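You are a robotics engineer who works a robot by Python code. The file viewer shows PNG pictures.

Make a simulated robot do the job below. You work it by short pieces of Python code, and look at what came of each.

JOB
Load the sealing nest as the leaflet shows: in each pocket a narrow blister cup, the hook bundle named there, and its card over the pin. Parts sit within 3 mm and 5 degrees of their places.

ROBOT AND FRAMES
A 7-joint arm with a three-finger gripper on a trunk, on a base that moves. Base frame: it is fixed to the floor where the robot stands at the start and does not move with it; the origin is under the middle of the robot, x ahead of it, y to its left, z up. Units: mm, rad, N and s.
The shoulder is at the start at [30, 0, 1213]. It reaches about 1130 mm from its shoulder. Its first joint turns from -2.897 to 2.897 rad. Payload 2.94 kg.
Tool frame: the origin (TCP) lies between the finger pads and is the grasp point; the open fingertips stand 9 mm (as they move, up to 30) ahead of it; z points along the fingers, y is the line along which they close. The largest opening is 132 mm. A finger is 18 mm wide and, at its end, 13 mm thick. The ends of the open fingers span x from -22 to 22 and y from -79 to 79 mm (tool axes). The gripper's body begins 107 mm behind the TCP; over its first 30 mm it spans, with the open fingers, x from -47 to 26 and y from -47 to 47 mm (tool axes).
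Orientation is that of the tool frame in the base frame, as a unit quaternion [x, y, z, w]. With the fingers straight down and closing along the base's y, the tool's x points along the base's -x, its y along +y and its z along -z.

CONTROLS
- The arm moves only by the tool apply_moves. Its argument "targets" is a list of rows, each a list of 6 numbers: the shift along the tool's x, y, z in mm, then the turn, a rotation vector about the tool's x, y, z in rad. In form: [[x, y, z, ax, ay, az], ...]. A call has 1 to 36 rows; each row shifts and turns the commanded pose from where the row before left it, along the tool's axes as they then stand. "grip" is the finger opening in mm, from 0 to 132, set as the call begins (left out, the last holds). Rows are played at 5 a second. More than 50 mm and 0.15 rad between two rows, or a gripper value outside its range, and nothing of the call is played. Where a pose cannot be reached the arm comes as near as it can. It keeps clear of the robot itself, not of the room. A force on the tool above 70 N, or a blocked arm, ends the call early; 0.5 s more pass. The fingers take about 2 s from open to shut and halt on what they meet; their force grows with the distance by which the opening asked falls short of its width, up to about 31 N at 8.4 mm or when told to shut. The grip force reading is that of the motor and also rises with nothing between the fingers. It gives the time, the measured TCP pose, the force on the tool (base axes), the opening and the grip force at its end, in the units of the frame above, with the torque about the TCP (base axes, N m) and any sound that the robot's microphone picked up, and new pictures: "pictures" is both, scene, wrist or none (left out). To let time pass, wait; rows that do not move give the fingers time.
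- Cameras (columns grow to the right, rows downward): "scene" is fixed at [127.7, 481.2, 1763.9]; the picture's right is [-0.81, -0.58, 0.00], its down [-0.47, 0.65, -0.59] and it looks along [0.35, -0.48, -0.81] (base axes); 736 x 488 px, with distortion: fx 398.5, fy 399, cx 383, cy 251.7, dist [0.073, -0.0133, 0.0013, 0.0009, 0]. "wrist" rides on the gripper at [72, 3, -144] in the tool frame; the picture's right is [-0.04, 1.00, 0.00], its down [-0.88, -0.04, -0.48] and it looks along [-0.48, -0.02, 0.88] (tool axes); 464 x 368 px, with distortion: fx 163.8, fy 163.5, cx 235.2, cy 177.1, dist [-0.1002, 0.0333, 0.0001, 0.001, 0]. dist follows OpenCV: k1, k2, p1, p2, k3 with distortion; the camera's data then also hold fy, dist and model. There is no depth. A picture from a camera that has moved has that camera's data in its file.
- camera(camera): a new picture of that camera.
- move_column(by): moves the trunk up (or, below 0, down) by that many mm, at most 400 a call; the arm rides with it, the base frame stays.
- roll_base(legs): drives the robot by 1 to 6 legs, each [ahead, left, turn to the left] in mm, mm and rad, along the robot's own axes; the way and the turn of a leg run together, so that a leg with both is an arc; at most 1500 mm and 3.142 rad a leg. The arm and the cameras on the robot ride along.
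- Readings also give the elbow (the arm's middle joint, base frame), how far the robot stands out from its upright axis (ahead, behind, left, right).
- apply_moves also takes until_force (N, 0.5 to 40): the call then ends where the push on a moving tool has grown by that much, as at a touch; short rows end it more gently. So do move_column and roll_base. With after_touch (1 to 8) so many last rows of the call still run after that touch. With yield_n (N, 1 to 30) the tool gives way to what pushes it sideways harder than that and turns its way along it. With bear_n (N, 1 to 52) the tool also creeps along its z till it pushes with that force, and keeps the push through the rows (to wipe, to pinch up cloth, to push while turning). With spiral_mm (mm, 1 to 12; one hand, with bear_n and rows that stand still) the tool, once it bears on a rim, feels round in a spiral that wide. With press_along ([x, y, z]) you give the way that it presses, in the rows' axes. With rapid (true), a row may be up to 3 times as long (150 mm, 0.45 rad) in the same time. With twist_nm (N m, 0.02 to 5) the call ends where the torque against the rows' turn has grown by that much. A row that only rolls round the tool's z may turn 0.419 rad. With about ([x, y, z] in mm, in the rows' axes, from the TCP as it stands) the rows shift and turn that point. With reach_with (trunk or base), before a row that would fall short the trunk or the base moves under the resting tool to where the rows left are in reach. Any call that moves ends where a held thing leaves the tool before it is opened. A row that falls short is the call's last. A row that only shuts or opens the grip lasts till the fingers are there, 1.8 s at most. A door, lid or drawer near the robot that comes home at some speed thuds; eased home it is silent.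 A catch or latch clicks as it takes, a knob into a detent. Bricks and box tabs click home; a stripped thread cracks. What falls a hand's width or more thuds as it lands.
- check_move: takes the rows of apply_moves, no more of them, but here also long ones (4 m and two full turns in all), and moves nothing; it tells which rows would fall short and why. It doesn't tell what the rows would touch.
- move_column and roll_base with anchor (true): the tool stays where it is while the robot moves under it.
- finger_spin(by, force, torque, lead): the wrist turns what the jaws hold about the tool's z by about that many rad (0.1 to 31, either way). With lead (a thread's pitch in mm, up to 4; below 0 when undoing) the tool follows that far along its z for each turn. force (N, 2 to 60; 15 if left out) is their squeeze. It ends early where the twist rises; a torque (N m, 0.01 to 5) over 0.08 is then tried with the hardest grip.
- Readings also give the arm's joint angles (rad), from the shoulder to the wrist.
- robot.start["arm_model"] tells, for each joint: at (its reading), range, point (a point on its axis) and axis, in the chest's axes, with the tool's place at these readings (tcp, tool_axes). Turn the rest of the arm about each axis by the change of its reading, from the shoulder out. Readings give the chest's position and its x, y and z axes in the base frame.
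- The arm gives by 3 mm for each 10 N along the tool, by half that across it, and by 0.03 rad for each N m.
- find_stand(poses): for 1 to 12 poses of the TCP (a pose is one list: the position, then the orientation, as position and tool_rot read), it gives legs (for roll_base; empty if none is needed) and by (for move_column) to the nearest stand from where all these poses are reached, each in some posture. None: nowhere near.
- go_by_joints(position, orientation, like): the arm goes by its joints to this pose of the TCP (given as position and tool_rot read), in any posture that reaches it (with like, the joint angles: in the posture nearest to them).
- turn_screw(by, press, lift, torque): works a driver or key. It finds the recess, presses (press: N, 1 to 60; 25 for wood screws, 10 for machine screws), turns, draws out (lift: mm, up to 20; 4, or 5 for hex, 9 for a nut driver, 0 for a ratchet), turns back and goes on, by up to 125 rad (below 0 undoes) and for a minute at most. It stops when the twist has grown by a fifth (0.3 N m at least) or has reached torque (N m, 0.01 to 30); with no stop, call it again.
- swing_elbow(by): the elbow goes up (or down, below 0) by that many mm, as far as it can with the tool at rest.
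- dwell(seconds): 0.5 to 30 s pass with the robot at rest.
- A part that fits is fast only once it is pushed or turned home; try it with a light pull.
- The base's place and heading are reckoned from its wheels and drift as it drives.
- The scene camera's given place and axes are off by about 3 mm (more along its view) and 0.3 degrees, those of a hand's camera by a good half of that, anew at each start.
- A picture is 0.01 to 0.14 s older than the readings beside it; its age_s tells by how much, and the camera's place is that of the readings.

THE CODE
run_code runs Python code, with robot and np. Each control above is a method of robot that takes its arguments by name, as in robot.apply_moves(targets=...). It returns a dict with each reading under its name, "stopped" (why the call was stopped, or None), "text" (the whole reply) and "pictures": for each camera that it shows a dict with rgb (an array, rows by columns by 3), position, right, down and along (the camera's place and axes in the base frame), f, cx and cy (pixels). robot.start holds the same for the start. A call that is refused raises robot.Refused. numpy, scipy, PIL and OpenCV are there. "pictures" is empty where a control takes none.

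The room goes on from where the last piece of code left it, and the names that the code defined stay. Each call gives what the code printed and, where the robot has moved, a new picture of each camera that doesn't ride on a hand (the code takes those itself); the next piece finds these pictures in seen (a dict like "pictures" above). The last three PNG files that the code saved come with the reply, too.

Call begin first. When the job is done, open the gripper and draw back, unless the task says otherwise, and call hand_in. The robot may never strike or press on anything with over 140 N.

Request:
begin()

```text
The code runs in /workdir/runs/start0.
clock: 0.0
position: [231.2, -468.3, 1005.2]
tool_rot: [0.0, 1.0, 0.001, -0.001]
contact_force: [0.3, 0.7, 0.4]
moment: [-0.01, -0.01, 0.0]
width: 132.3
grip_force: 0.1
joint angles: [1.166, 0.222, 0.466, 1.805, 0.0, 0.649, -1.166]
elbow: [114.2, -204.9, 1575.6]
trunk travel left (down, up): [-277.0, 263.0]
robot x, y, heading: [-5.0, -3.4, 0.003]
stands out: [291.0, 270.0, 270.0, 557.0]
chest position: [3.5, -3.0, 1212.4]
chest axes: [[1.0, 0.0, -0.002], [0.0, 1.0, 0.0026], [0.002, -0.0026, 1.0]]
at 0 s; pictures: scene
```

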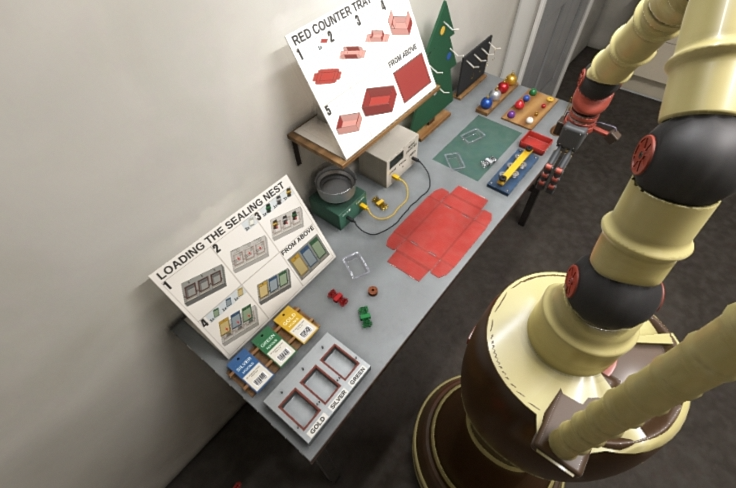

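```python
import numpy as np, cv2
from PIL import Image
print({k:v for k,v in robot.start.items() if k not in('pictures','text')})
p=robot.start['pictures']['scene']
print({k:v for k,v in p.items() if k!='rgb'})
im=Image.fromarray(p['rgb'])
im.crop((140,160,400,460)).resize((1040,1200),Image.LANCZOS).save('a.png')
im.crop((380,40,620,290)).resize((1200,1250),Image.LANCZOS).save('b.png')
r=robot.camera(camera='wrist')
w=r['pictures']['wrist'];print({k:v for k,v in w.items() if k!='rgb'})
Image.fromarray(w['rgb']).resize((928,736),Image.LANCZOS).save('c.png')
```

```text
{'stopped': None, 'clock': 0.0, 'position': [231.2, -468.3, 1005.2], 'tool_rot': [0.0, 1.0, 0.001, -0.001], 'contact_force': [0.3, 0.7, 0.4], 'moment': [-0.01, -0.01, 0.0], 'width': 132.3, 'grip_force': 0.1, 'joint angles': [1.166, 0.222, 0.466, 1.805, 0.0, 0.649, -1.166], 'elbow': [114.2, -204.9, 1575.6], 'trunk travel left (down, up)': [-277.0, 263.0], 'robot x, y, heading': [-5.0, -3.4, 0.003], 'stands out': [291.0, 270.0, 270.0, 557.0], 'chest position': [3.5, -3.0, 1212.4], 'chest axes': [[1.0, 0.0, -0.002], [0.0, 1.0, 0.0026], [0.002, -0.0026, 1.0]], 'arm_model': {'at': [1.16623, 0.22096, 0.46565, 1.8038, 0.00035, 0.64926, -1.16658], 'range': [[-2.86234, 2.86234], [-1.46608, 2.05949], [-0.45379, 1.65806], [0.03491, 2.56563], [-2.86234, 2.86234], [-2.00713, 2.00713], [-3.00197, 3.00197]], 'point': [[27.9, 2.7, -176.9], [27.5, 3.1, 1.1], [46.4, -41.4, 219.4], [114.6, -200.8, 366.6], [159.2, -305.0, 287.0], [226.7, -462.0, 64.3], [226.9, -462.3, -5.7]], 'axis': [[0.002, -0.0026, -1.0], [0.9192, 0.3937, 0.0009], [0.9192, 0.3937, 0.0009], [0.9192, 0.3937, 0.0009], [0.2402, -0.5591, -0.7935], [0.9194, 0.3934, 0.0011], [0.003, -0.0041, -1.0]], 'slides': [False, False, False, False, False, False, False], 'tcp':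 [227.5, -463.1, -203.7], 'tool_axes': [[-1.0, 0.0, -0.003], [0.0, 1.0, -0.0041], [0.003, -0.0041, -1.0]]}}
{'position': array([ 127.7,  481.2, 1763.9]), 'right': array([-0.8123, -0.5833,  0.    ]), 'down': array([-0.4701,  0.6546, -0.5921]), 'along': array([ 0.3454, -0.4809, -0.8059]), 'f': 398.5, 'cx': 383.0, 'cy': 251.7, 'fy': 399.0, 'dist': array([ 0.073 , -0.0133,  0.0013,  0.0009,  0.    ]), 'model': 'radial', 'age_s': 0.111}
{'position': array([ 160.5, -466.4, 1147.6]), 'right': array([ 4.240e-02,  9.991e-01, -1.000e-04]), 'down': array([ 0.8796, -0.0373,  0.4743]), 'along': array([ 0.4738, -0.0203, -0.8803]), 'f': 163.8, 'cx': 235.2, 'cy': 177.1, 'fy': 163.5, 'dist': array([-1.002e-01,  3.330e-02,  1.000e-04,  1.000e-03,  0.000e+00]), 'model': 'radial', 'age_s': 0.03}
at 0 s; pictures: a.png, b.png, c.png
```

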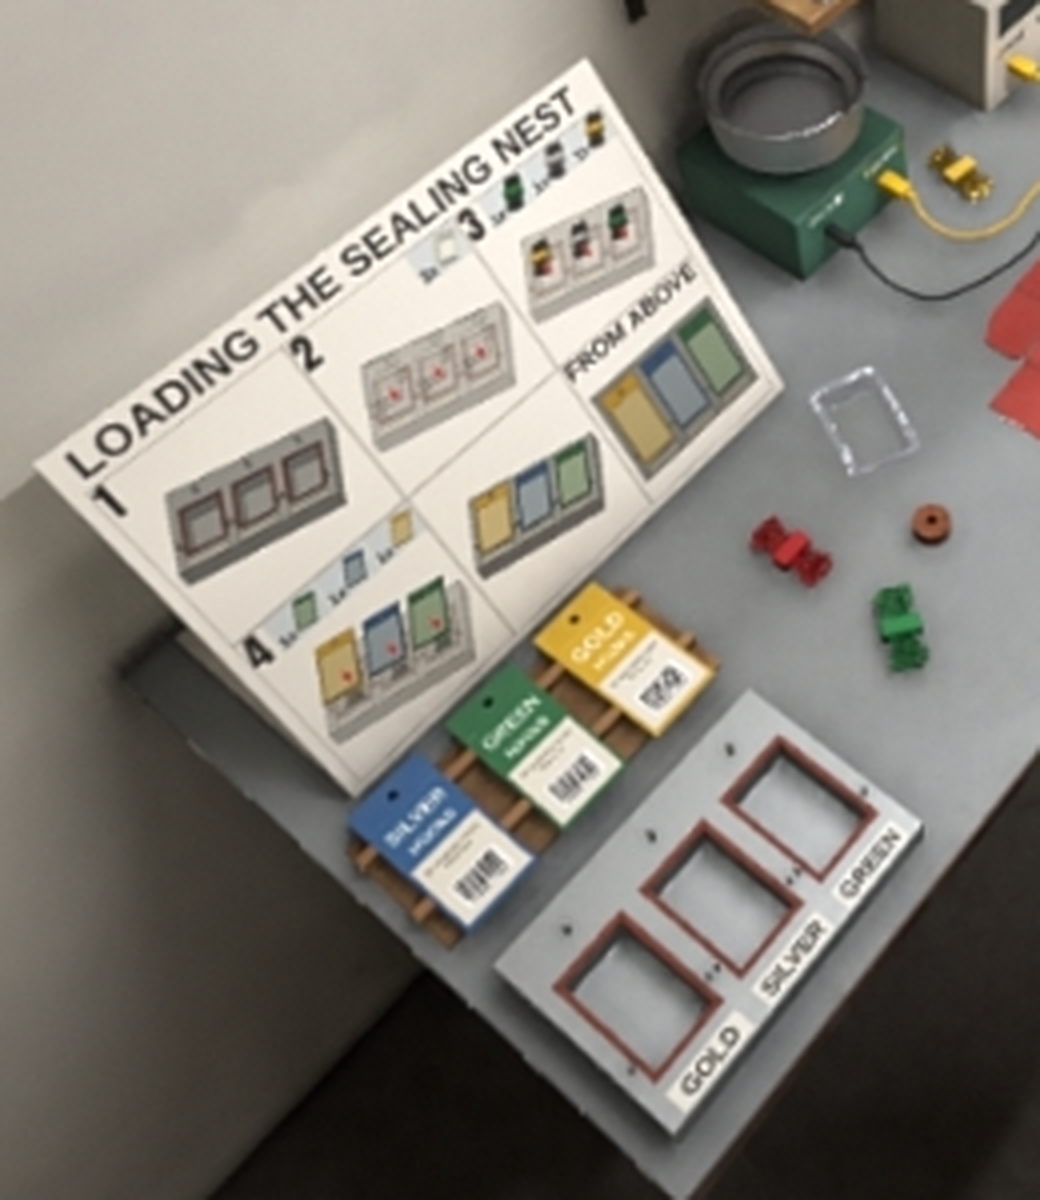

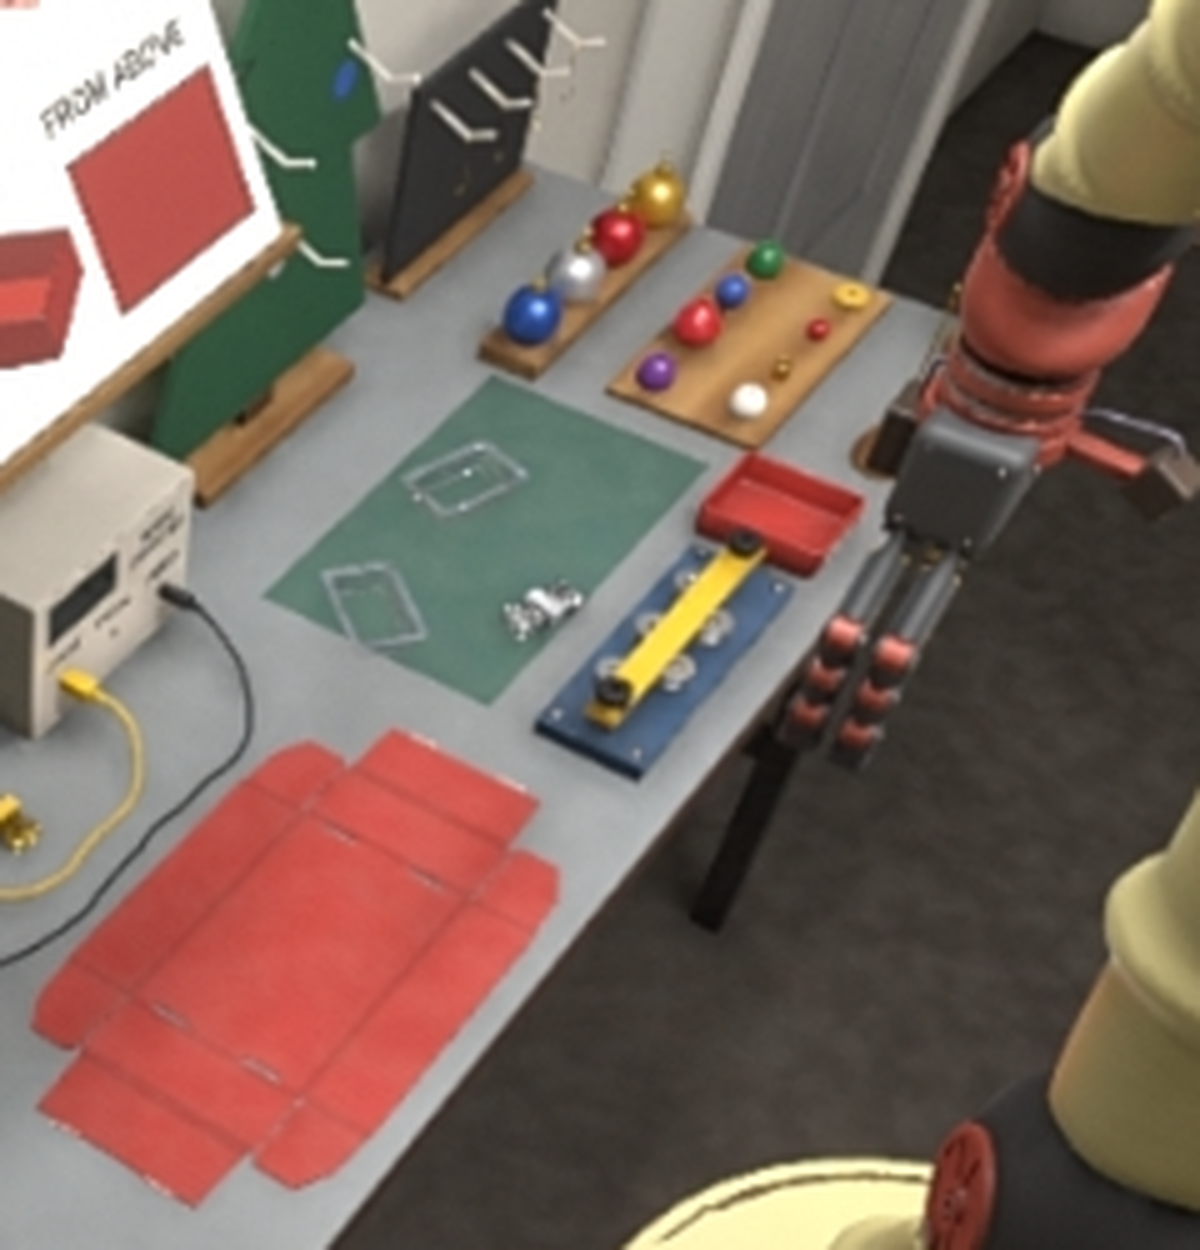

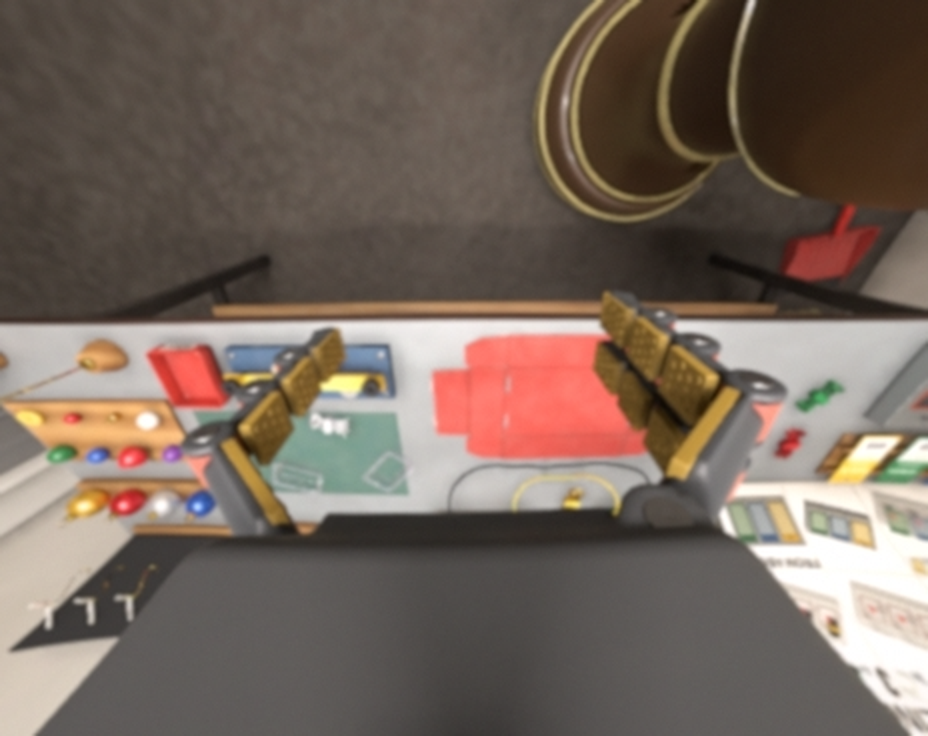

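```python
from scipy.spatial.transform import Rotation as Rot
def Kof(p): return np.array([[p['f'],0,p['cx']],[0,p.get('fy',p['f']),p['cy']],[0,0,1.]])
def Rof(p):
    R=np.array([p['right'],p['down'],p['along']],float).T
    u,s,vt=np.linalg.svd(R); return u@vt
def rays(p,uv):
    uv=np.array(uv,float).reshape(-1,1,2)
    n=cv2.undistortPointsIter(uv,Kof(p),np.array(p['dist'],float),None,None,(3,100,1e-9)).reshape(-1,2)
    d=np.c_[n,np.ones(len(n))]@Rof(p).T
    return d/np.linalg.norm(d,axis=1)[:,None]
def onz(p,uv,z):
    d=rays(p,uv);o=np.array(p['position'])
    return o+d*((z-o[2])/d[:,2])[:,None]
def proj(p,X):
    X=np.array(X,float).reshape(-1,3)
    c=(X-np.array(p['position']))@Rof(p)
    uv,_=cv2.projectPoints(c,np.zeros(3),np.zeros(3),Kof(p),np.array(p['dist'],float))
    return uv.reshape(-1,2)
def tri(obs):
    A=np.zeros((3,3));b=np.zeros(3)
    for p,uv in obs:
        d=rays(p,uv)[0];M=np.eye(3)-np.outer(d,d);A+=M;b+=M@np.array(p['position'])
    X=np.linalg.solve(A,b)
    return X,[np.round(proj(p,X)[0]-np.array(uv),1).tolist() for p,uv in obs]
S0=robot.start['pictures']['scene'];W0=w
np.set_printoptions(precision=1,suppress=True)
print(tri([(S0,(380+545/5,40+608/5)),(W0,(165,212))]))
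print(tri([(S0,(140+900/4,160+625/4)),(W0,(410,198))]))
print(tri([(S0,(140+790/4,160+548/4)),(W0,(395.5,221))]))
print(tri([(S0,(380+488/5,40+703/5)),(W0,(198,206))]))
print(tri([(S0,(380+265/5,40+597/5)),(W0,(204,247))]))
def ortho(p,x0,x1,y0,y1,z,s=2,interp=cv2.INTER_CUBIC):
    # picture: up=+x, left=+y
    xs=np.arange(x1,x0,-1/s);ys=np.arange(y1,y0,-1/s)
    Y,X=np.meshgrid(ys,xs)
    P=np.c_[X.ravel(),Y.ravel(),np.full(X.size,z)]
    uv=proj(p,P).reshape(X.shape+(2,)).astype(np.float32)
    return cv2.remap(p['rgb'],uv[...,0],uv[...,1],interp)
def grid(img,x0,x1,y0,y1,s,step=50,lines=False):
    img=np.ascontiguousarray(img).copy()
    for x in np.arange(np.ceil(x0/step)*step,x1,step):
        r=int(round((x1-x)*s)); cv2.line(img,(0,r),(img.shape[1] if lines else 12,r),(0,255,255),1); cv2.putText(img,str(int(x)),(14,r+4),0,0.45,(255,0,255),1)
    for y in np.arange(np.ceil(y0/step)*step,y1,step):
        c=int(round((y1-y)*s)); cv2.line(img,(c,0),(c,img.shape[0] if lines else 12),(0,255,255),1); cv2.putText(img,str(int(y)),(c-14,26),0,0.45,(255,0,255),1)
    return img
def save(img,n): Image.fromarray(img).save(n)
```

```text
(array([ 487.6, -702. ,  749.3]), [[-0.1, -1.2], [0.8, -1.2]])
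(array([475.5,  86.3, 745.7]), [[-0.4, -0.6], [0.2, -0.6]])
(array([577. ,  84. , 745.7]), [[-0.1, -0.2], [0.0, -0.2]])
(array([ 477. , -596.5,  738.1]), [[-0.2, -0.7], [0.3, -0.8]])
(array([ 671.2, -603.8,  738.2]), [[-0.1, -1.2], [0.6, -1.1]])
at 0 s; pictures: none, as the robot has not moved
```

```python
o=ortho(S0,300,950,-1200,500,738,s=1)
save(grid(o,300,950,-1200,500,1,100),'a.png')
o=ortho(S0,330,780,-150,450,750,s=2.4)
save(grid(o,330,780,-150,450,2.4,50),'b.png')
```

```text
at 0 s; pictures: a.png, b.png
```

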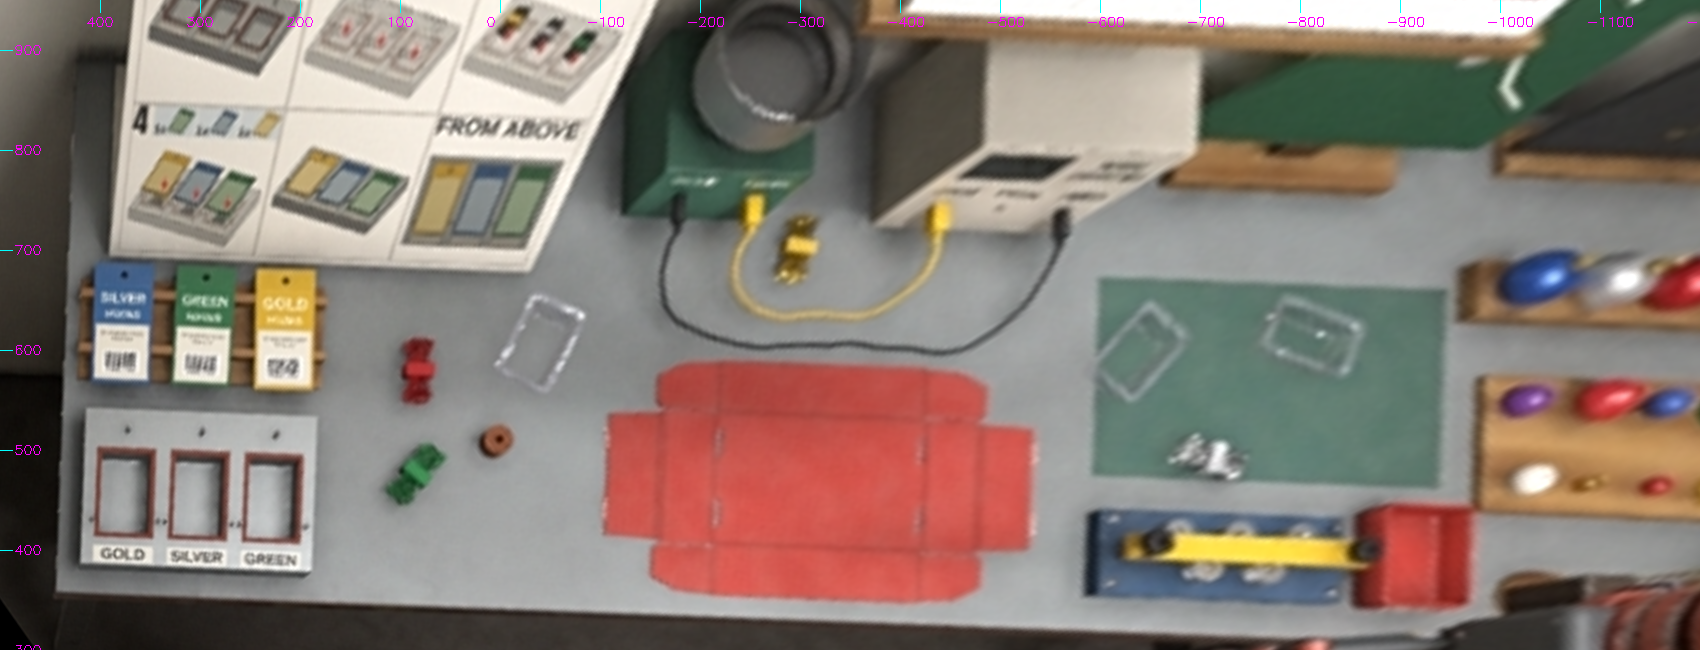

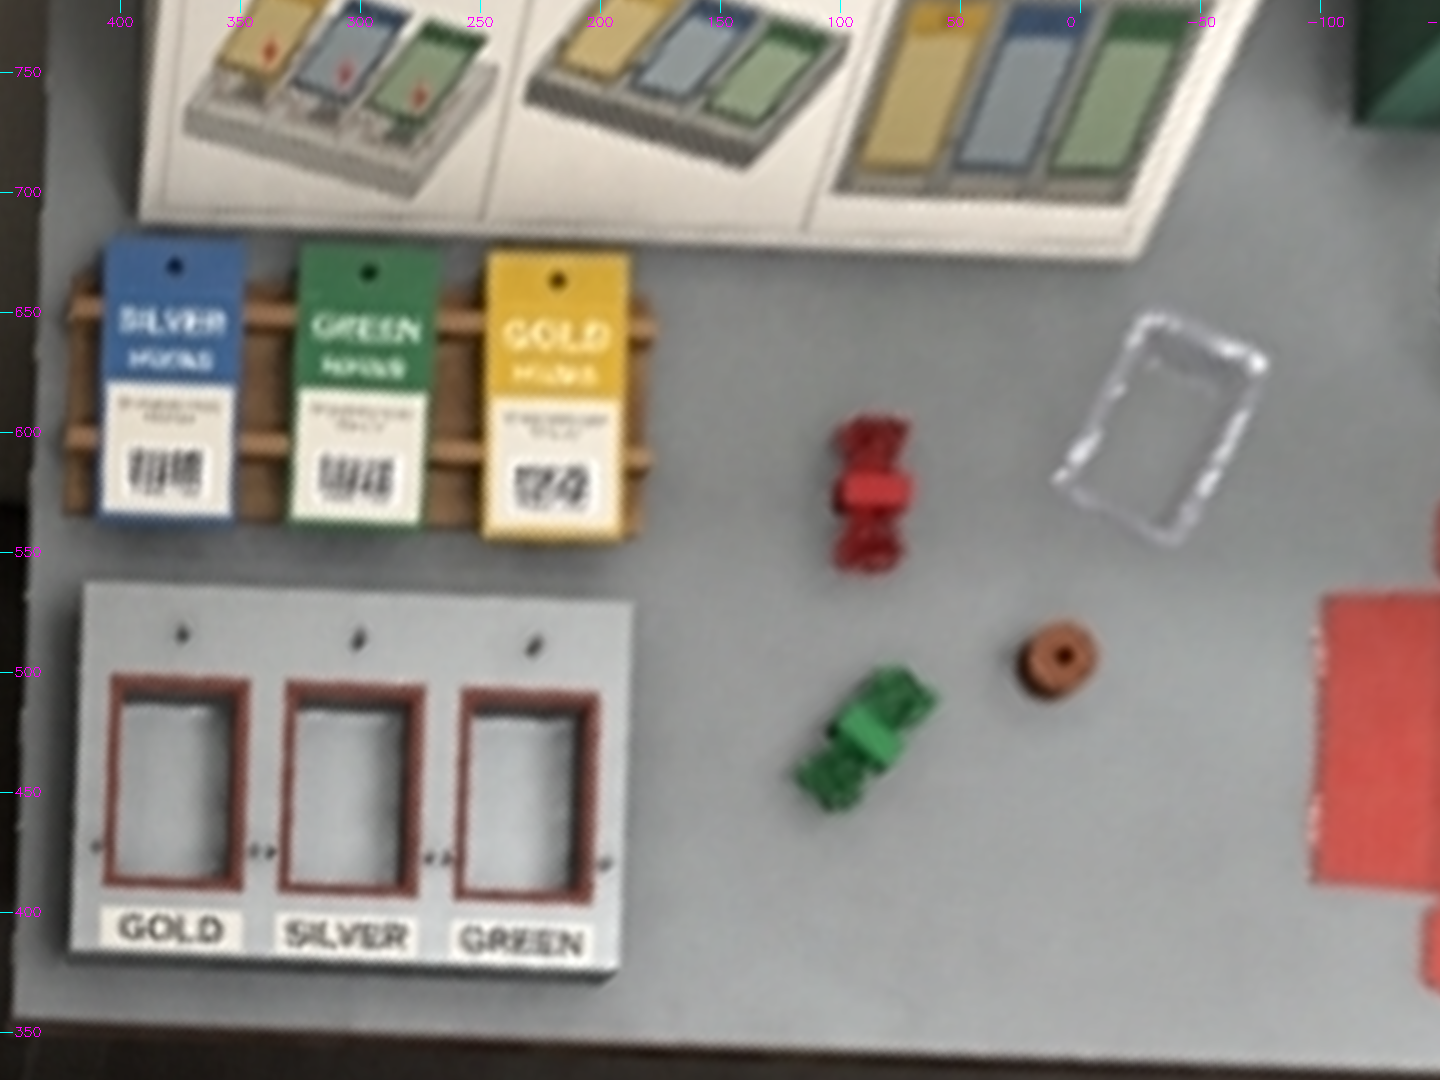

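```python
import time
ST={'last':robot.start}
def upd(r):
    if 'position' in r: ST['last']=r
    return r
def pose():
    r=ST['last']; return np.array(r['position'],float),Rot.from_quat(r['tool_rot']).as_matrix()
RD=np.array([[-1,0,0],[0,1,0],[0,0,-1.]])
def Rdown(yaw=0,pitch=0):
    # yaw deg about base z; pitch deg: fingers tip toward the hand's forward (-tool x)
    return Rot.from_euler('z',yaw,degrees=True).as_matrix()@Rot.from_euler('y',-pitch,degrees=True).as_matrix()@RD
def rows_to(p0,R0,p1,R1,step=40,astep=0.12,nmin=1):
    rv=Rot.from_matrix(R0.T@R1).as_rotvec()
    n=int(max(nmin,np.ceil(np.linalg.norm(p1-p0)/step),np.ceil(np.linalg.norm(rv)/astep)))
    rows=[];R=R0.copy();dR=Rot.from_rotvec(rv/n).as_matrix()
    for i in range(n):
        rows.append(list(R.T@((p1-p0)/n))+list(rv/n));R=R@dR
    return [[float(x) for x in r] for r in rows]
def brief(r):
    R=Rot.from_quat(r['tool_rot']).as_matrix()
    yaw=np.degrees(np.arctan2(-R[0,1],R[1,1]))
    print('t',r['clock'],'pos',r['position'],'yaw %.1f'%yaw,'z-axis',np.round(R[:,2],3).tolist(),'F',r['contact_force'],'M',r['moment'],'w',r['width'],'gf',r['grip_force'],'stop',r['stopped'], ('sound: '+str(r['sound'])) if 'sound' in r else '')
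def go(p=None,R=None,step=40,astep=0.12,quiet=False,**kw):
    p0,R0=pose()
    p=p0 if p is None else np.array(p,float); R=R0 if R is None else R
    rows=rows_to(p0,R0,p,R,step,astep)
    while rows:
        r=upd(robot.apply_moves(targets=rows[:36],**kw));rows=rows[36:]
        if r['stopped']: break
    if not quiet or r['stopped']: brief(r)
    return r
def chk(p,R):
    p0,R0=pose()
    rows=rows_to(p0,R0,np.array(p,float),R,80,0.3)
    print(robot.check_move(targets=rows)['text'])
def wpic():
    r=robot.camera(camera='wrist');return r['pictures']['wrist']
def spic():
    r=robot.camera(camera='scene');return r['pictures']['scene']
def big(p,n,s=3,rot=True):
    im=p['rgb'][::-1,::-1] if rot else p['rgb']
    Image.fromarray(np.ascontiguousarray(im)).resize((im.shape[1]*s,im.shape[0]*s),Image.BICUBIC).save(n)
chk([560,-720,900],Rdown())
r=go([540,-720,1005],Rdown());print(r['text'])
r=go([580,-720,880],Rdown())
W1=wpic();big(W1,'a.png')
```

```text
would fall short: row 6 (row 6: the arm is stretched; short by 29.0 mm and 0.0 rad; no clear posture reaches the last pose from here; it does with the base 71.0 mm ahead and -71.0 to the left; it does with the tool turned by [-0.524, 0.0, 0.0] rad about the base axes; with reach_with the robot looks for a place from which the rows are in reach)
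t 3.3 pos [531.6, -713.6, 1005.6] yaw -0.0 z-axis [-0.002, 0.002, -1.0] F [0.0, -0.7, 1.3] M [0.01, 0.0, 0.03] w 132.3 gf 0.1 stop None 
clock: 3.3
position: [531.6, -713.6, 1005.6]
tool_rot: [0.0, 1.0, 0.001, -0.001]
contact_force: [0.0, -0.7, 1.3]
moment: [0.01, 0.0, 0.03]
width: 132.3
grip_force: 0.1
joint angles: [0.96, 1.599, -0.194, 0.14, 0.0, 1.592, -0.96]
elbow: [289.1, -366.6, 1224.4]
out of reach, approached as far as the arm can: row 10 (row 10: the arm is stretched; short by 17.0 mm and 0.0 rad)
joints allow a turn about the tool's z of: [3.84, -1.92]
trunk travel left (down, up): [-301.0, 239.0]
robot x, y, heading: [-5.0, -3.4, 0.003]
stands out: [585.0, 270.0, 270.0, 801.0]
chest position: [6.1, -5.8, 1236.6]
chest axes: [[1.0, 0.0, -0.0047], [0.0, 1.0, 0.0051], [0.0047, -0.0051, 1.0]]
t 4.1 pos [533.9, -713.9, 992.8] yaw -0.0 z-axis [-0.002, 0.0, -1.0] F [0.8, -0.3, -0.3] M [0.0, -0.05, -0.06] w 132.3 gf 0.1 stop None
at 4 s; pictures: scene, a.png
```

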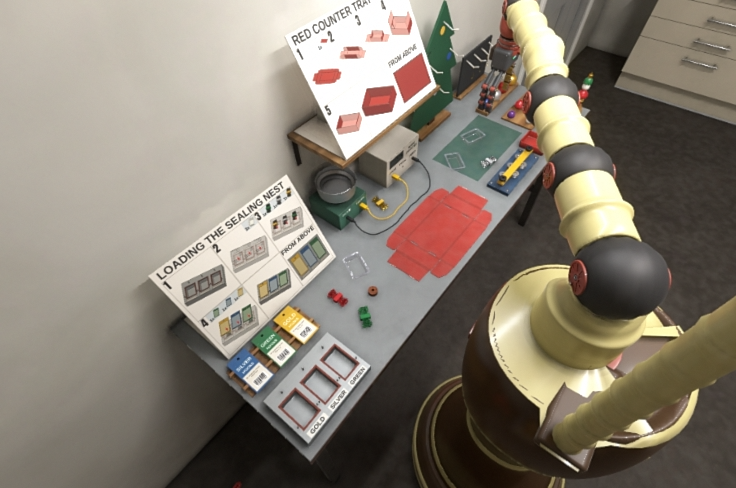

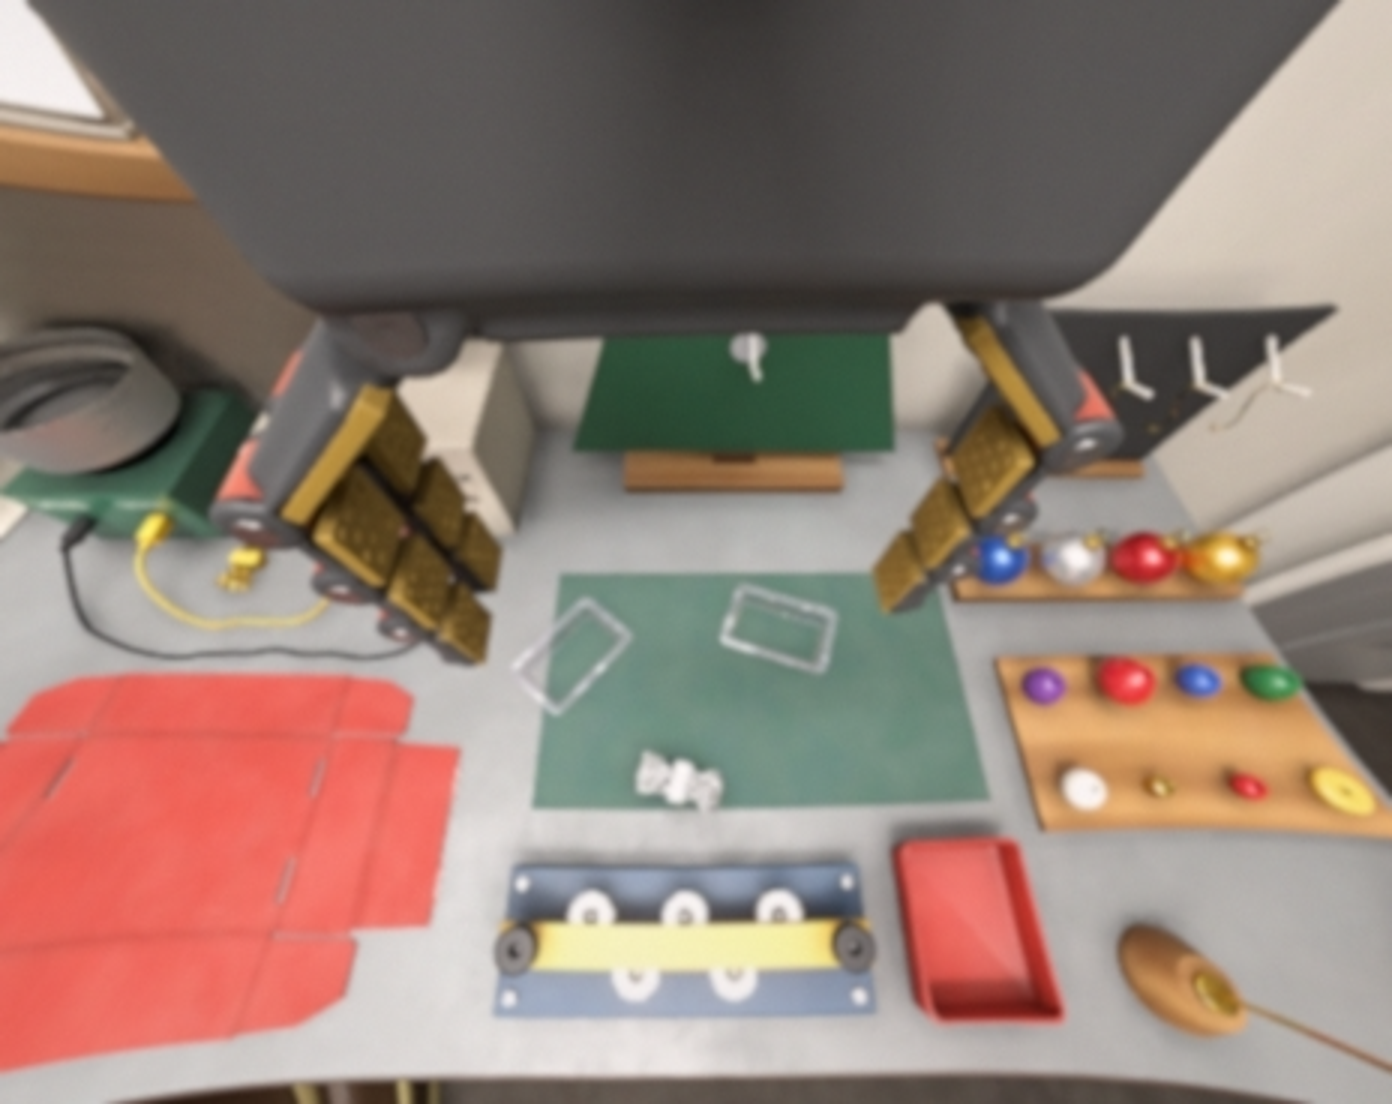

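```python
r=go([480,-400,1000],Rdown())
r=go([560,-150,950],Rdown())
W2=wpic();big(W2,'a.png')
r=go([580,-30,850],Rdown())
W3=wpic();big(W3,'b.png')
print(r['text'])
print(spic()['position'])
```

```text
t 7.1 pos [526.6, -664.1, 986.2] yaw -0.1 z-axis [-0.04, 0.052, -0.998] F [0.7, -0.2, -0.1] M [0.02, 0.01, 0.0] w 132.3 gf 0.1 stop stopped in row 8: the arm was blocked; the commanded pose is now the measured one 
t 7.5 pos [526.5, -664.1, 985.7] yaw 0.1 z-axis [-0.04, 0.054, -0.998] F [-0.4, 0.4, 0.7] M [0.0, -0.03, 0.01] w 132.3 gf 0.0 stop None 
t 7.9 pos [525.9, -663.8, 986.0] yaw 0.0 z-axis [-0.044, 0.054, -0.998] F [-0.4, -0.2, 0.0] M [-0.01, 0.02, 0.04] w 132.3 gf 0.1 stop None 
clock: 7.9
position: [525.9, -663.8, 986.0]
tool_rot: [-0.001, 0.999, 0.027, -0.022]
contact_force: [-0.4, -0.2, 0.0]
moment: [-0.01, 0.02, 0.04]
width: 132.3
grip_force: 0.1
joint angles: [0.93, 1.908, -0.499, -0.002, 0.0, 1.796, -0.93]
elbow: [290.4, -353.9, 1149.8]
out of reach, approached as far as the arm can: row 1 (row 1: joint 3, 4 at its end (1 is at the shoulder); short by 39.0 mm and 0.0 rad)
joints allow a turn about the tool's z of: [3.84, -1.92]
trunk travel left (down, up): [-294.0, 246.0]
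robot x, y, heading: [-5.0, -3.4, 0.003]
stands out: [593.0, 270.0, 270.0, 756.0]
chest position: [5.3, -5.0, 1229.2]
chest axes: [[1.0, 0.0, -0.0047], [0.0, 1.0, 0.0047], [0.0047, -0.0047, 1.0]]
stops so far: 1
[ 127.7  481.2 1763.9]
at 8 s; pictures: scene, a.png, b.png
```

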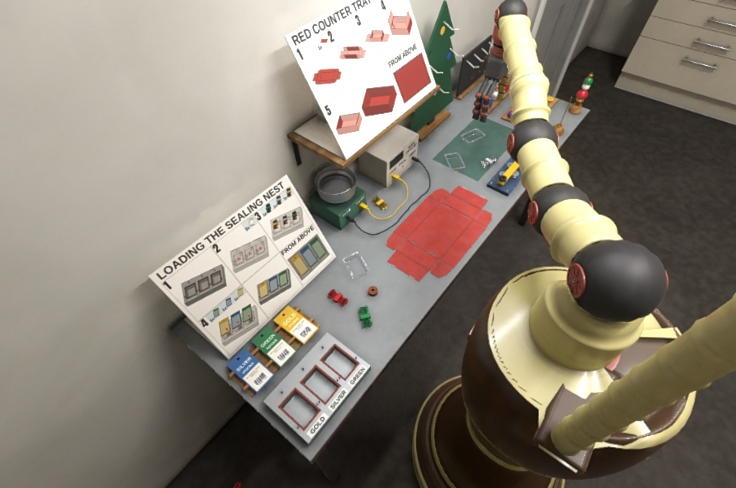

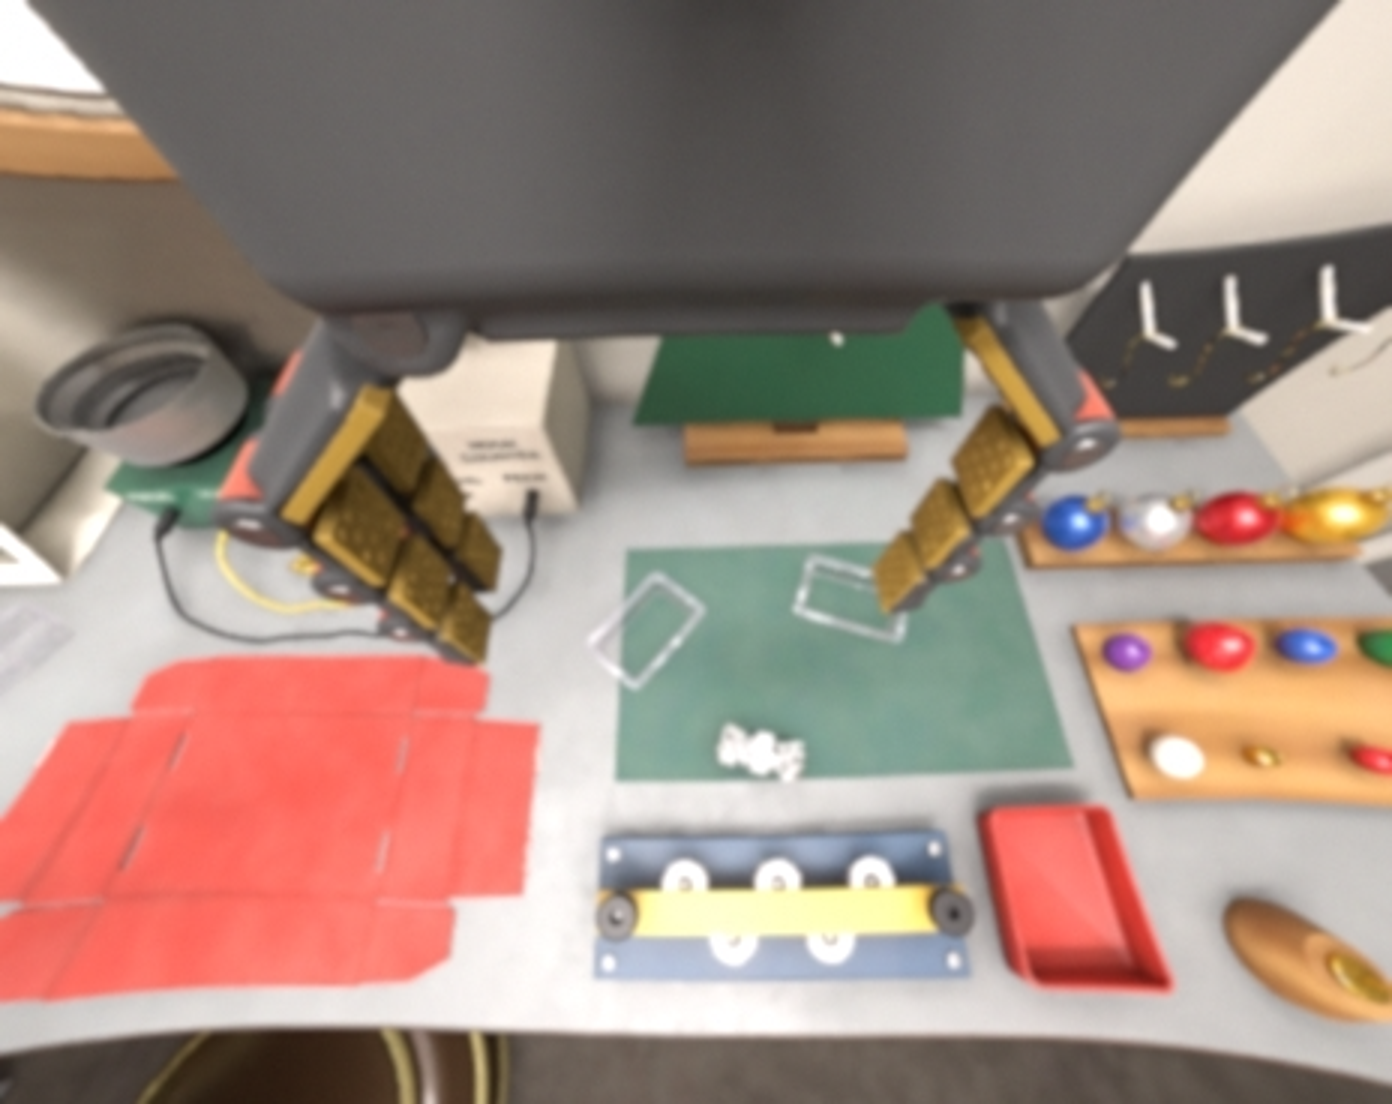

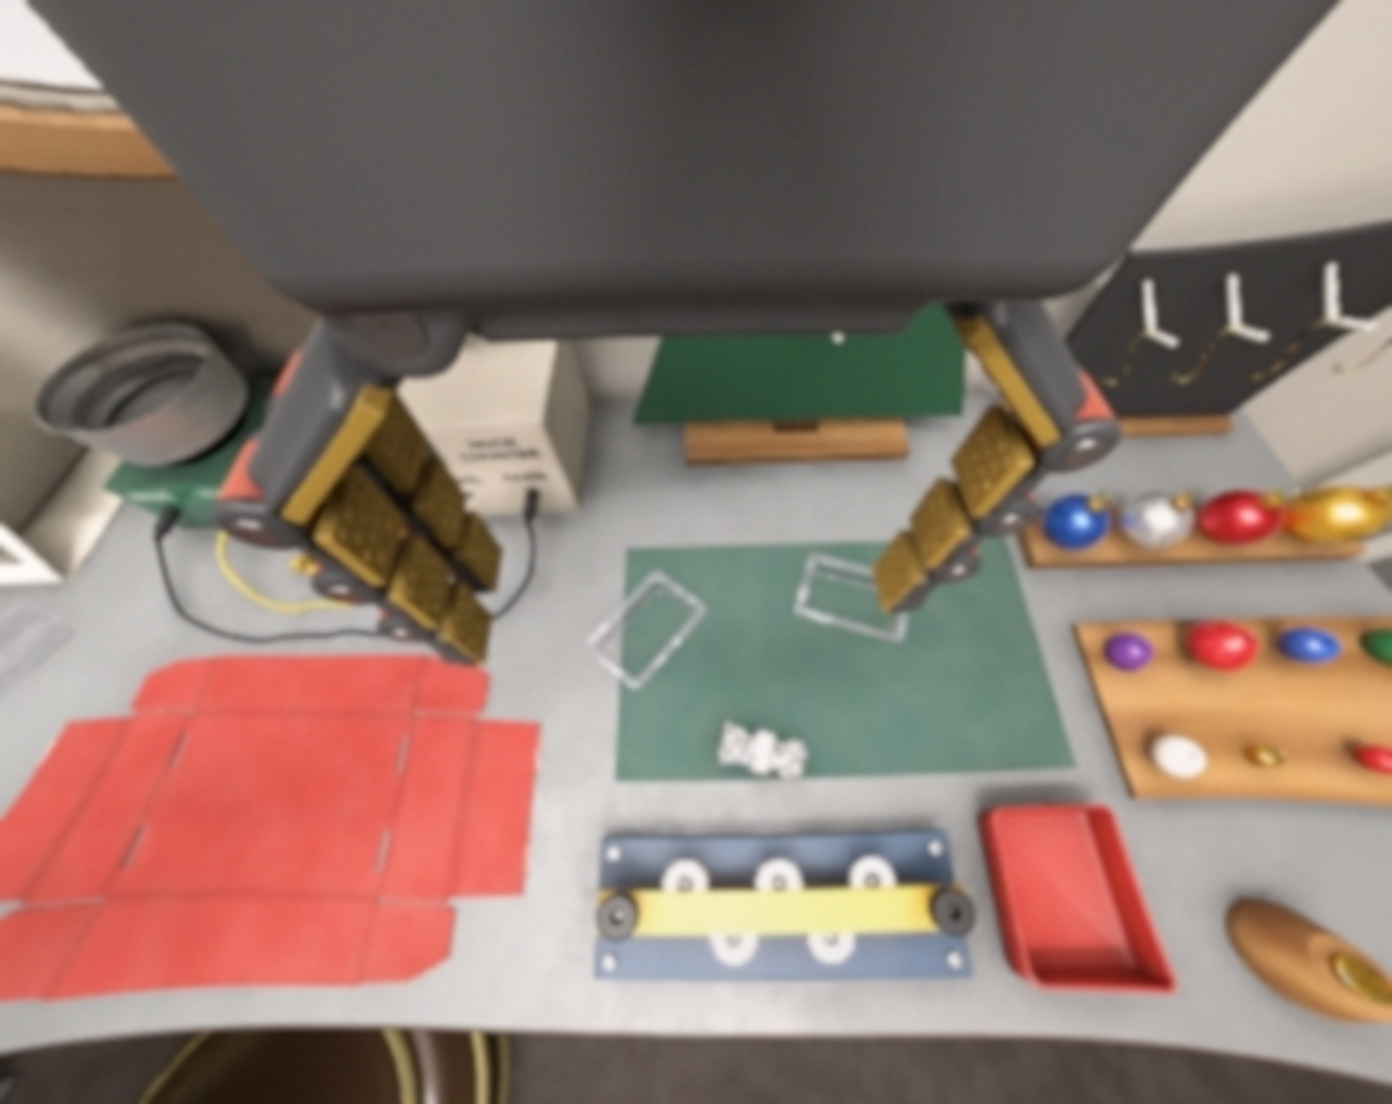

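```python
def quat(R): return [float(x) for x in Rot.from_matrix(R).as_quat()]
def gj(p,R,like=None):
    kw={} if like is None else {'like':[float(x) for x in like]}
    r=upd(robot.go_by_joints(position=[float(x) for x in p],orientation=quat(R),**kw));brief(r);print(r['joint angles']);return r
def go(p=None,R=None,step=40,astep=0.12,quiet=False,strict=True,**kw):
    p0,R0=pose()
    p=p0 if p is None else np.array(p,float); R=R0 if R is None else R
    rows=rows_to(p0,R0,p,R,step,astep)
    while rows:
        r=upd(robot.apply_moves(targets=rows[:36],**kw));rows=rows[36:]
        if r['stopped'] or 'out of reach' in r['text']: break
    if not quiet or r['stopped']: brief(r)
    if 'out of reach' in r['text'] or (r['stopped'] and 'until_force' not in kw):
        print(r['text'])
        if strict: raise RuntimeError('move fell short')
    return r
r=gj([420,-480,1020],Rdown(),like=[0.85,0.5,0.4,1.4,0,0.85,-0.85])
print(r['text'])
```

```text
t 12.7 pos [534.8, -645.2, 1014.1] yaw -0.1 z-axis [-0.06, 0.072, -0.996] F [0.4, 0.4, 0.3] M [0.02, 0.02, 0.02] w 132.3 gf 0.1 stop None 
[0.908, 1.857, -0.501, -0.003, -0.002, 1.876, -0.908]
clock: 12.7
position: [534.8, -645.2, 1014.1]
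tool_rot: [0.0, 0.999, 0.036, -0.03]
contact_force: [0.4, 0.4, 0.3]
moment: [0.02, 0.02, 0.02]
width: 132.3
grip_force: 0.1
joint angles: [0.908, 1.857, -0.501, -0.003, -0.002, 1.876, -0.908]
elbow: [299.8, -347.6, 1159.7]
trunk travel left (down, up): [-294.0, 246.0]
robot x, y, heading: [-5.0, -3.4, 0.003]
stands out: [608.0, 270.0, 270.0, 739.0]
chest position: [6.7, -6.2, 1211.9]
chest axes: [[1.0, 0.0, -0.0048], [0.0, 1.0, 0.0046], [0.0048, -0.0046, 1.0]]
stops so far: 1
at 13 s; pictures: scene
```

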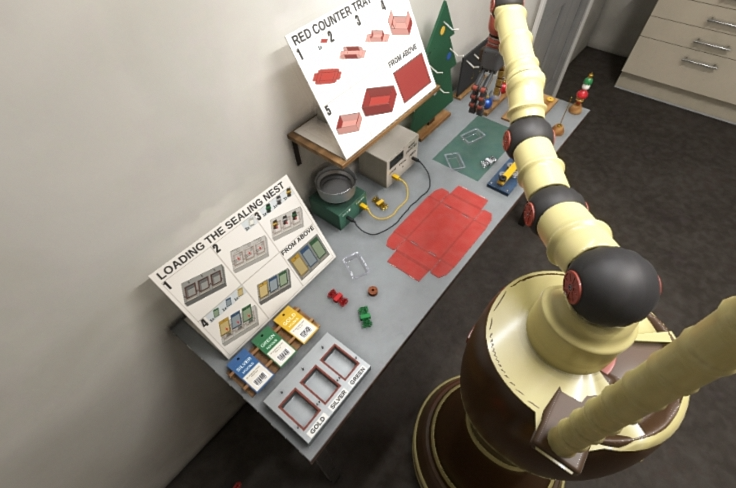

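```python
chk([420,-480,1020],Rdown())
r=upd(robot.swing_elbow(by=150));print(r['text'])
chk([420,-480,1020],Rdown())
```

```text
every row is in reach
clock: 13.7
position: [534.8, -645.2, 1014.1]
tool_rot: [0.0, 0.999, 0.036, -0.03]
contact_force: [0.5, 0.2, -0.9]
moment: [0.0, -0.02, 0.01]
width: 132.3
grip_force: 0.0
joint angles: [0.908, 1.857, -0.501, -0.003, -0.003, 1.876, -0.908]
elbow: [299.8, -347.6, 1159.7]
out of reach, approached as far as the arm can: row 1
trunk travel left (down, up): [-294.0, 246.0]
robot x, y, heading: [-5.0, -3.4, 0.003]
stands out: [608.0, 270.0, 270.0, 739.0]
chest position: [6.7, -6.1, 1211.9]
chest axes: [[1.0, 0.0, -0.0048], [0.0, 1.0, 0.0046], [0.0048, -0.0046, 1.0]]
stops so far: 1
every row is in reach
at 14 s; pictures: scene
```

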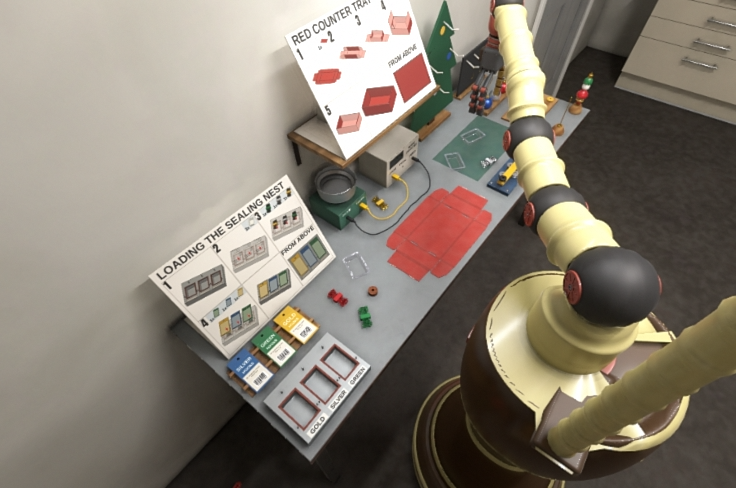

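```python
AM=robot.start['arm_model']
def fk(q,r=None,allp=False):
    r=r or ST['last']
    R=np.eye(3);t=np.zeros(3);pts=[]
    for i in range(7):
        a=np.array(AM['axis'][i]);a=a/np.linalg.norm(a);c=np.array(AM['point'][i])
        pts.append(R@c+t)
        Ri=Rot.from_rotvec(a*(q[i]-AM['at'][i])).as_matrix()
        t=R@(c-Ri@c)+t;R=R@Ri
    C=np.array(r['chest axes']).T;c0=np.array(r['chest position'])
    p=C@(R@np.array(AM['tcp'])+t)+c0;Rt=C@R@np.array(AM['tool_axes']).T
    if allp: return p,Rt,[C@x+c0 for x in pts]
    return p,Rt
print(fk(ST['last']['joint angles'],allp=True))
print(robot.check_move(targets=[[0,0,0,0,0,0]])['text'])
print(robot.check_move(targets=[[-200,-240,0,0,0,0]])['text'])
print(robot.check_move(targets=[[-100,-120,0,0,0,0]])['text'])
print(robot.check_move(targets=[[-30,-36,0,0,0,0]])['text'])
print(robot.check_move(targets=[[30,36,0,0,0,0]])['text'])
```

```text
(array([ 533.2, -643.5, 1017. ]), array([[-1. ,  0. , -0.1],
       [-0. ,  1. ,  0.1],
       [ 0.1,  0.1, -1. ]]), [array([  33.8,   -2.6, 1034.9]), array([  34.2,   -3. , 1212.9]), array([ 166.1, -171.9, 1149. ]), array([ 306.1, -351.1, 1155.4]), array([ 380.1, -445.9, 1224.1]), array([ 548.9, -662. , 1283.9]), array([ 544.8, -657.2, 1214.1])])
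every row is in reach
would fall short: row 1 (row 1: the arm is stretched; short by 69.0 mm and 0.0 rad; no clear posture reaches the last pose from here; it does with the base 0.0 mm ahead and -200.0 to the left; it does with the tool turned by [-0.367, -0.367, 0.0] rad about the base axes; with reach_with the robot looks for a place from which the rows are in reach)
every row is in reach
every row is in reach
every row is in reach
at 14 s; pictures: scene
```

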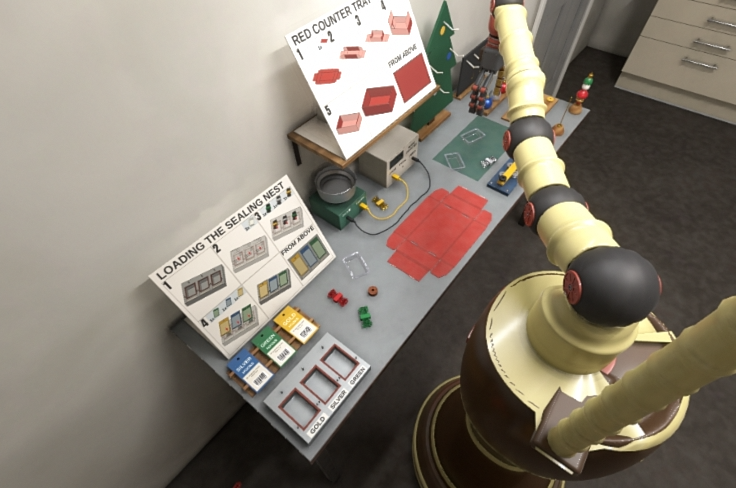

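```python
r=gj([555,-672,1025],Rdown(),like=[0.91,1.3,-0.1,0.5,0,1.45,-0.91])
print(r['text'])
r=upd(robot.dwell(seconds=2));brief(r);print(r['joint angles'],r['chest position'])
```

```text
t 17.3 pos [554.9, -671.7, 1021.3] yaw -0.0 z-axis [0.0, 0.0, -1.0] F [1.0, -1.0, -0.2] M [0.01, 0.0, -0.03] w 132.3 gf 0.1 stop None 
[0.909, 1.834, -0.501, 0.075, 0.002, 1.728, -0.908]
clock: 17.3
position: [554.9, -671.7, 1021.3]
tool_rot: [0.0, 1.0, 0.0, 0.0]
contact_force: [1.0, -1.0, -0.2]
moment: [0.01, 0.0, -0.03]
width: 132.3
grip_force: 0.1
joint angles: [0.909, 1.834, -0.501, 0.075, 0.002, 1.728, -0.908]
elbow: [300.2, -349.9, 1190.2]
trunk travel left (down, up): [-294.0, 246.0]
robot x, y, heading: [-5.0, -3.4, 0.003]
stands out: [610.0, 270.0, 270.0, 760.0]
chest position: [5.7, -5.3, 1234.1]
chest axes: [[1.0, 0.0, -0.0049], [0.0, 1.0, 0.0047], [0.0049, -0.0047, 1.0]]
stops so far: 1
t 19.3 pos [554.3, -672.1, 1022.3] yaw -0.0 z-axis [0.0, 0.0, -1.0] F [-0.4, -0.7, -0.1] M [-0.01, 0.03, 0.0] w 132.3 gf 0.1 stop None 
[0.909, 1.833, -0.501, 0.077, 0.002, 1.728, -0.908] [5.7, -5.2, 1234.1]
at 19 s; pictures: scene
```

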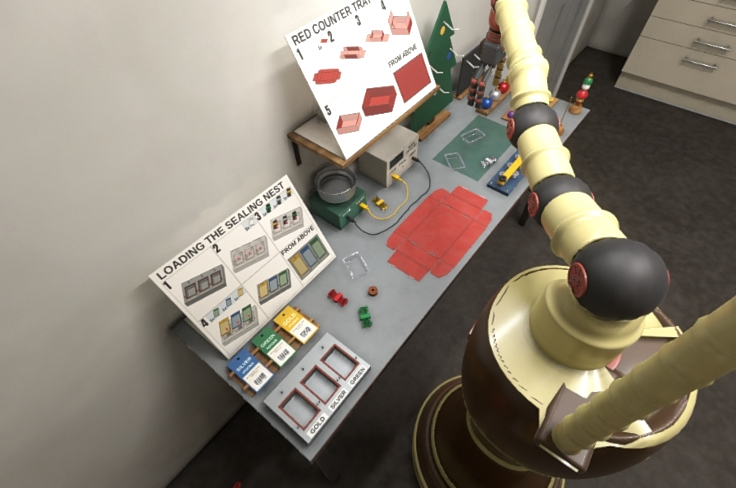

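```python
def wd():
    p,R,pts=fk(ST['last']['joint angles'],allp=True);return np.linalg.norm(pts[5]-pts[1])
print(wd())
for i in range(4):
    r=upd(robot.apply_moves(targets=[[-0.615*4,-0.788*4,0,0,0,0]]+[[0]*6]*4))
    brief(r);print(r['joint angles'],r['chest position'],wd(),'out of reach' in r['text'])
```

```text
846.1026226398094
t 20.4 pos [556.8, -674.2, 1024.8] yaw -0.0 z-axis [0.002, -0.002, -1.0] F [0.2, 0.1, 0.7] M [0.04, 0.02, 0.01] w 132.3 gf 0.1 stop None 
[0.909, 1.801, -0.482, 0.106, 0.002, 1.707, -0.908] [5.7, -5.2, 1234.1] 849.5845139581804 False
t 22.1 pos [560.8, -677.7, 1024.5] yaw -0.0 z-axis [-0.002, 0.002, -1.0] F [-0.1, 0.3, -0.4] M [0.06, 0.0, -0.03] w 132.3 gf 0.0 stop None 
[0.909, 1.747, -0.442, 0.155, 0.002, 1.676, -0.908] [5.8, -5.3, 1234.1] 855.123590510286 False
t 24.0 pos [562.6, -680.7, 1025.2] yaw -0.0 z-axis [0.0, 0.0, -1.0] F [-0.6, 0.4, 0.4] M [-0.03, 0.0, 0.02] w 132.3 gf 0.0 stop None 
[0.909, 1.707, -0.41, 0.194, 0.002, 1.648, -0.908] [5.8, -5.3, 1234.1] 858.6978039358025 False
t 25.7 pos [565.0, -683.9, 1024.1] yaw -0.0 z-axis [-0.002, 0.002, -1.0] F [-0.8, 0.5, -0.3] M [0.02, 0.0, 0.03] w 132.3 gf 0.0 stop None 
[0.909, 1.635, -0.353, 0.257, 0.002, 1.599, -0.908] [5.9, -5.4, 1234.0] 863.0411361701797 False
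at 26 s; pictures: scene
```

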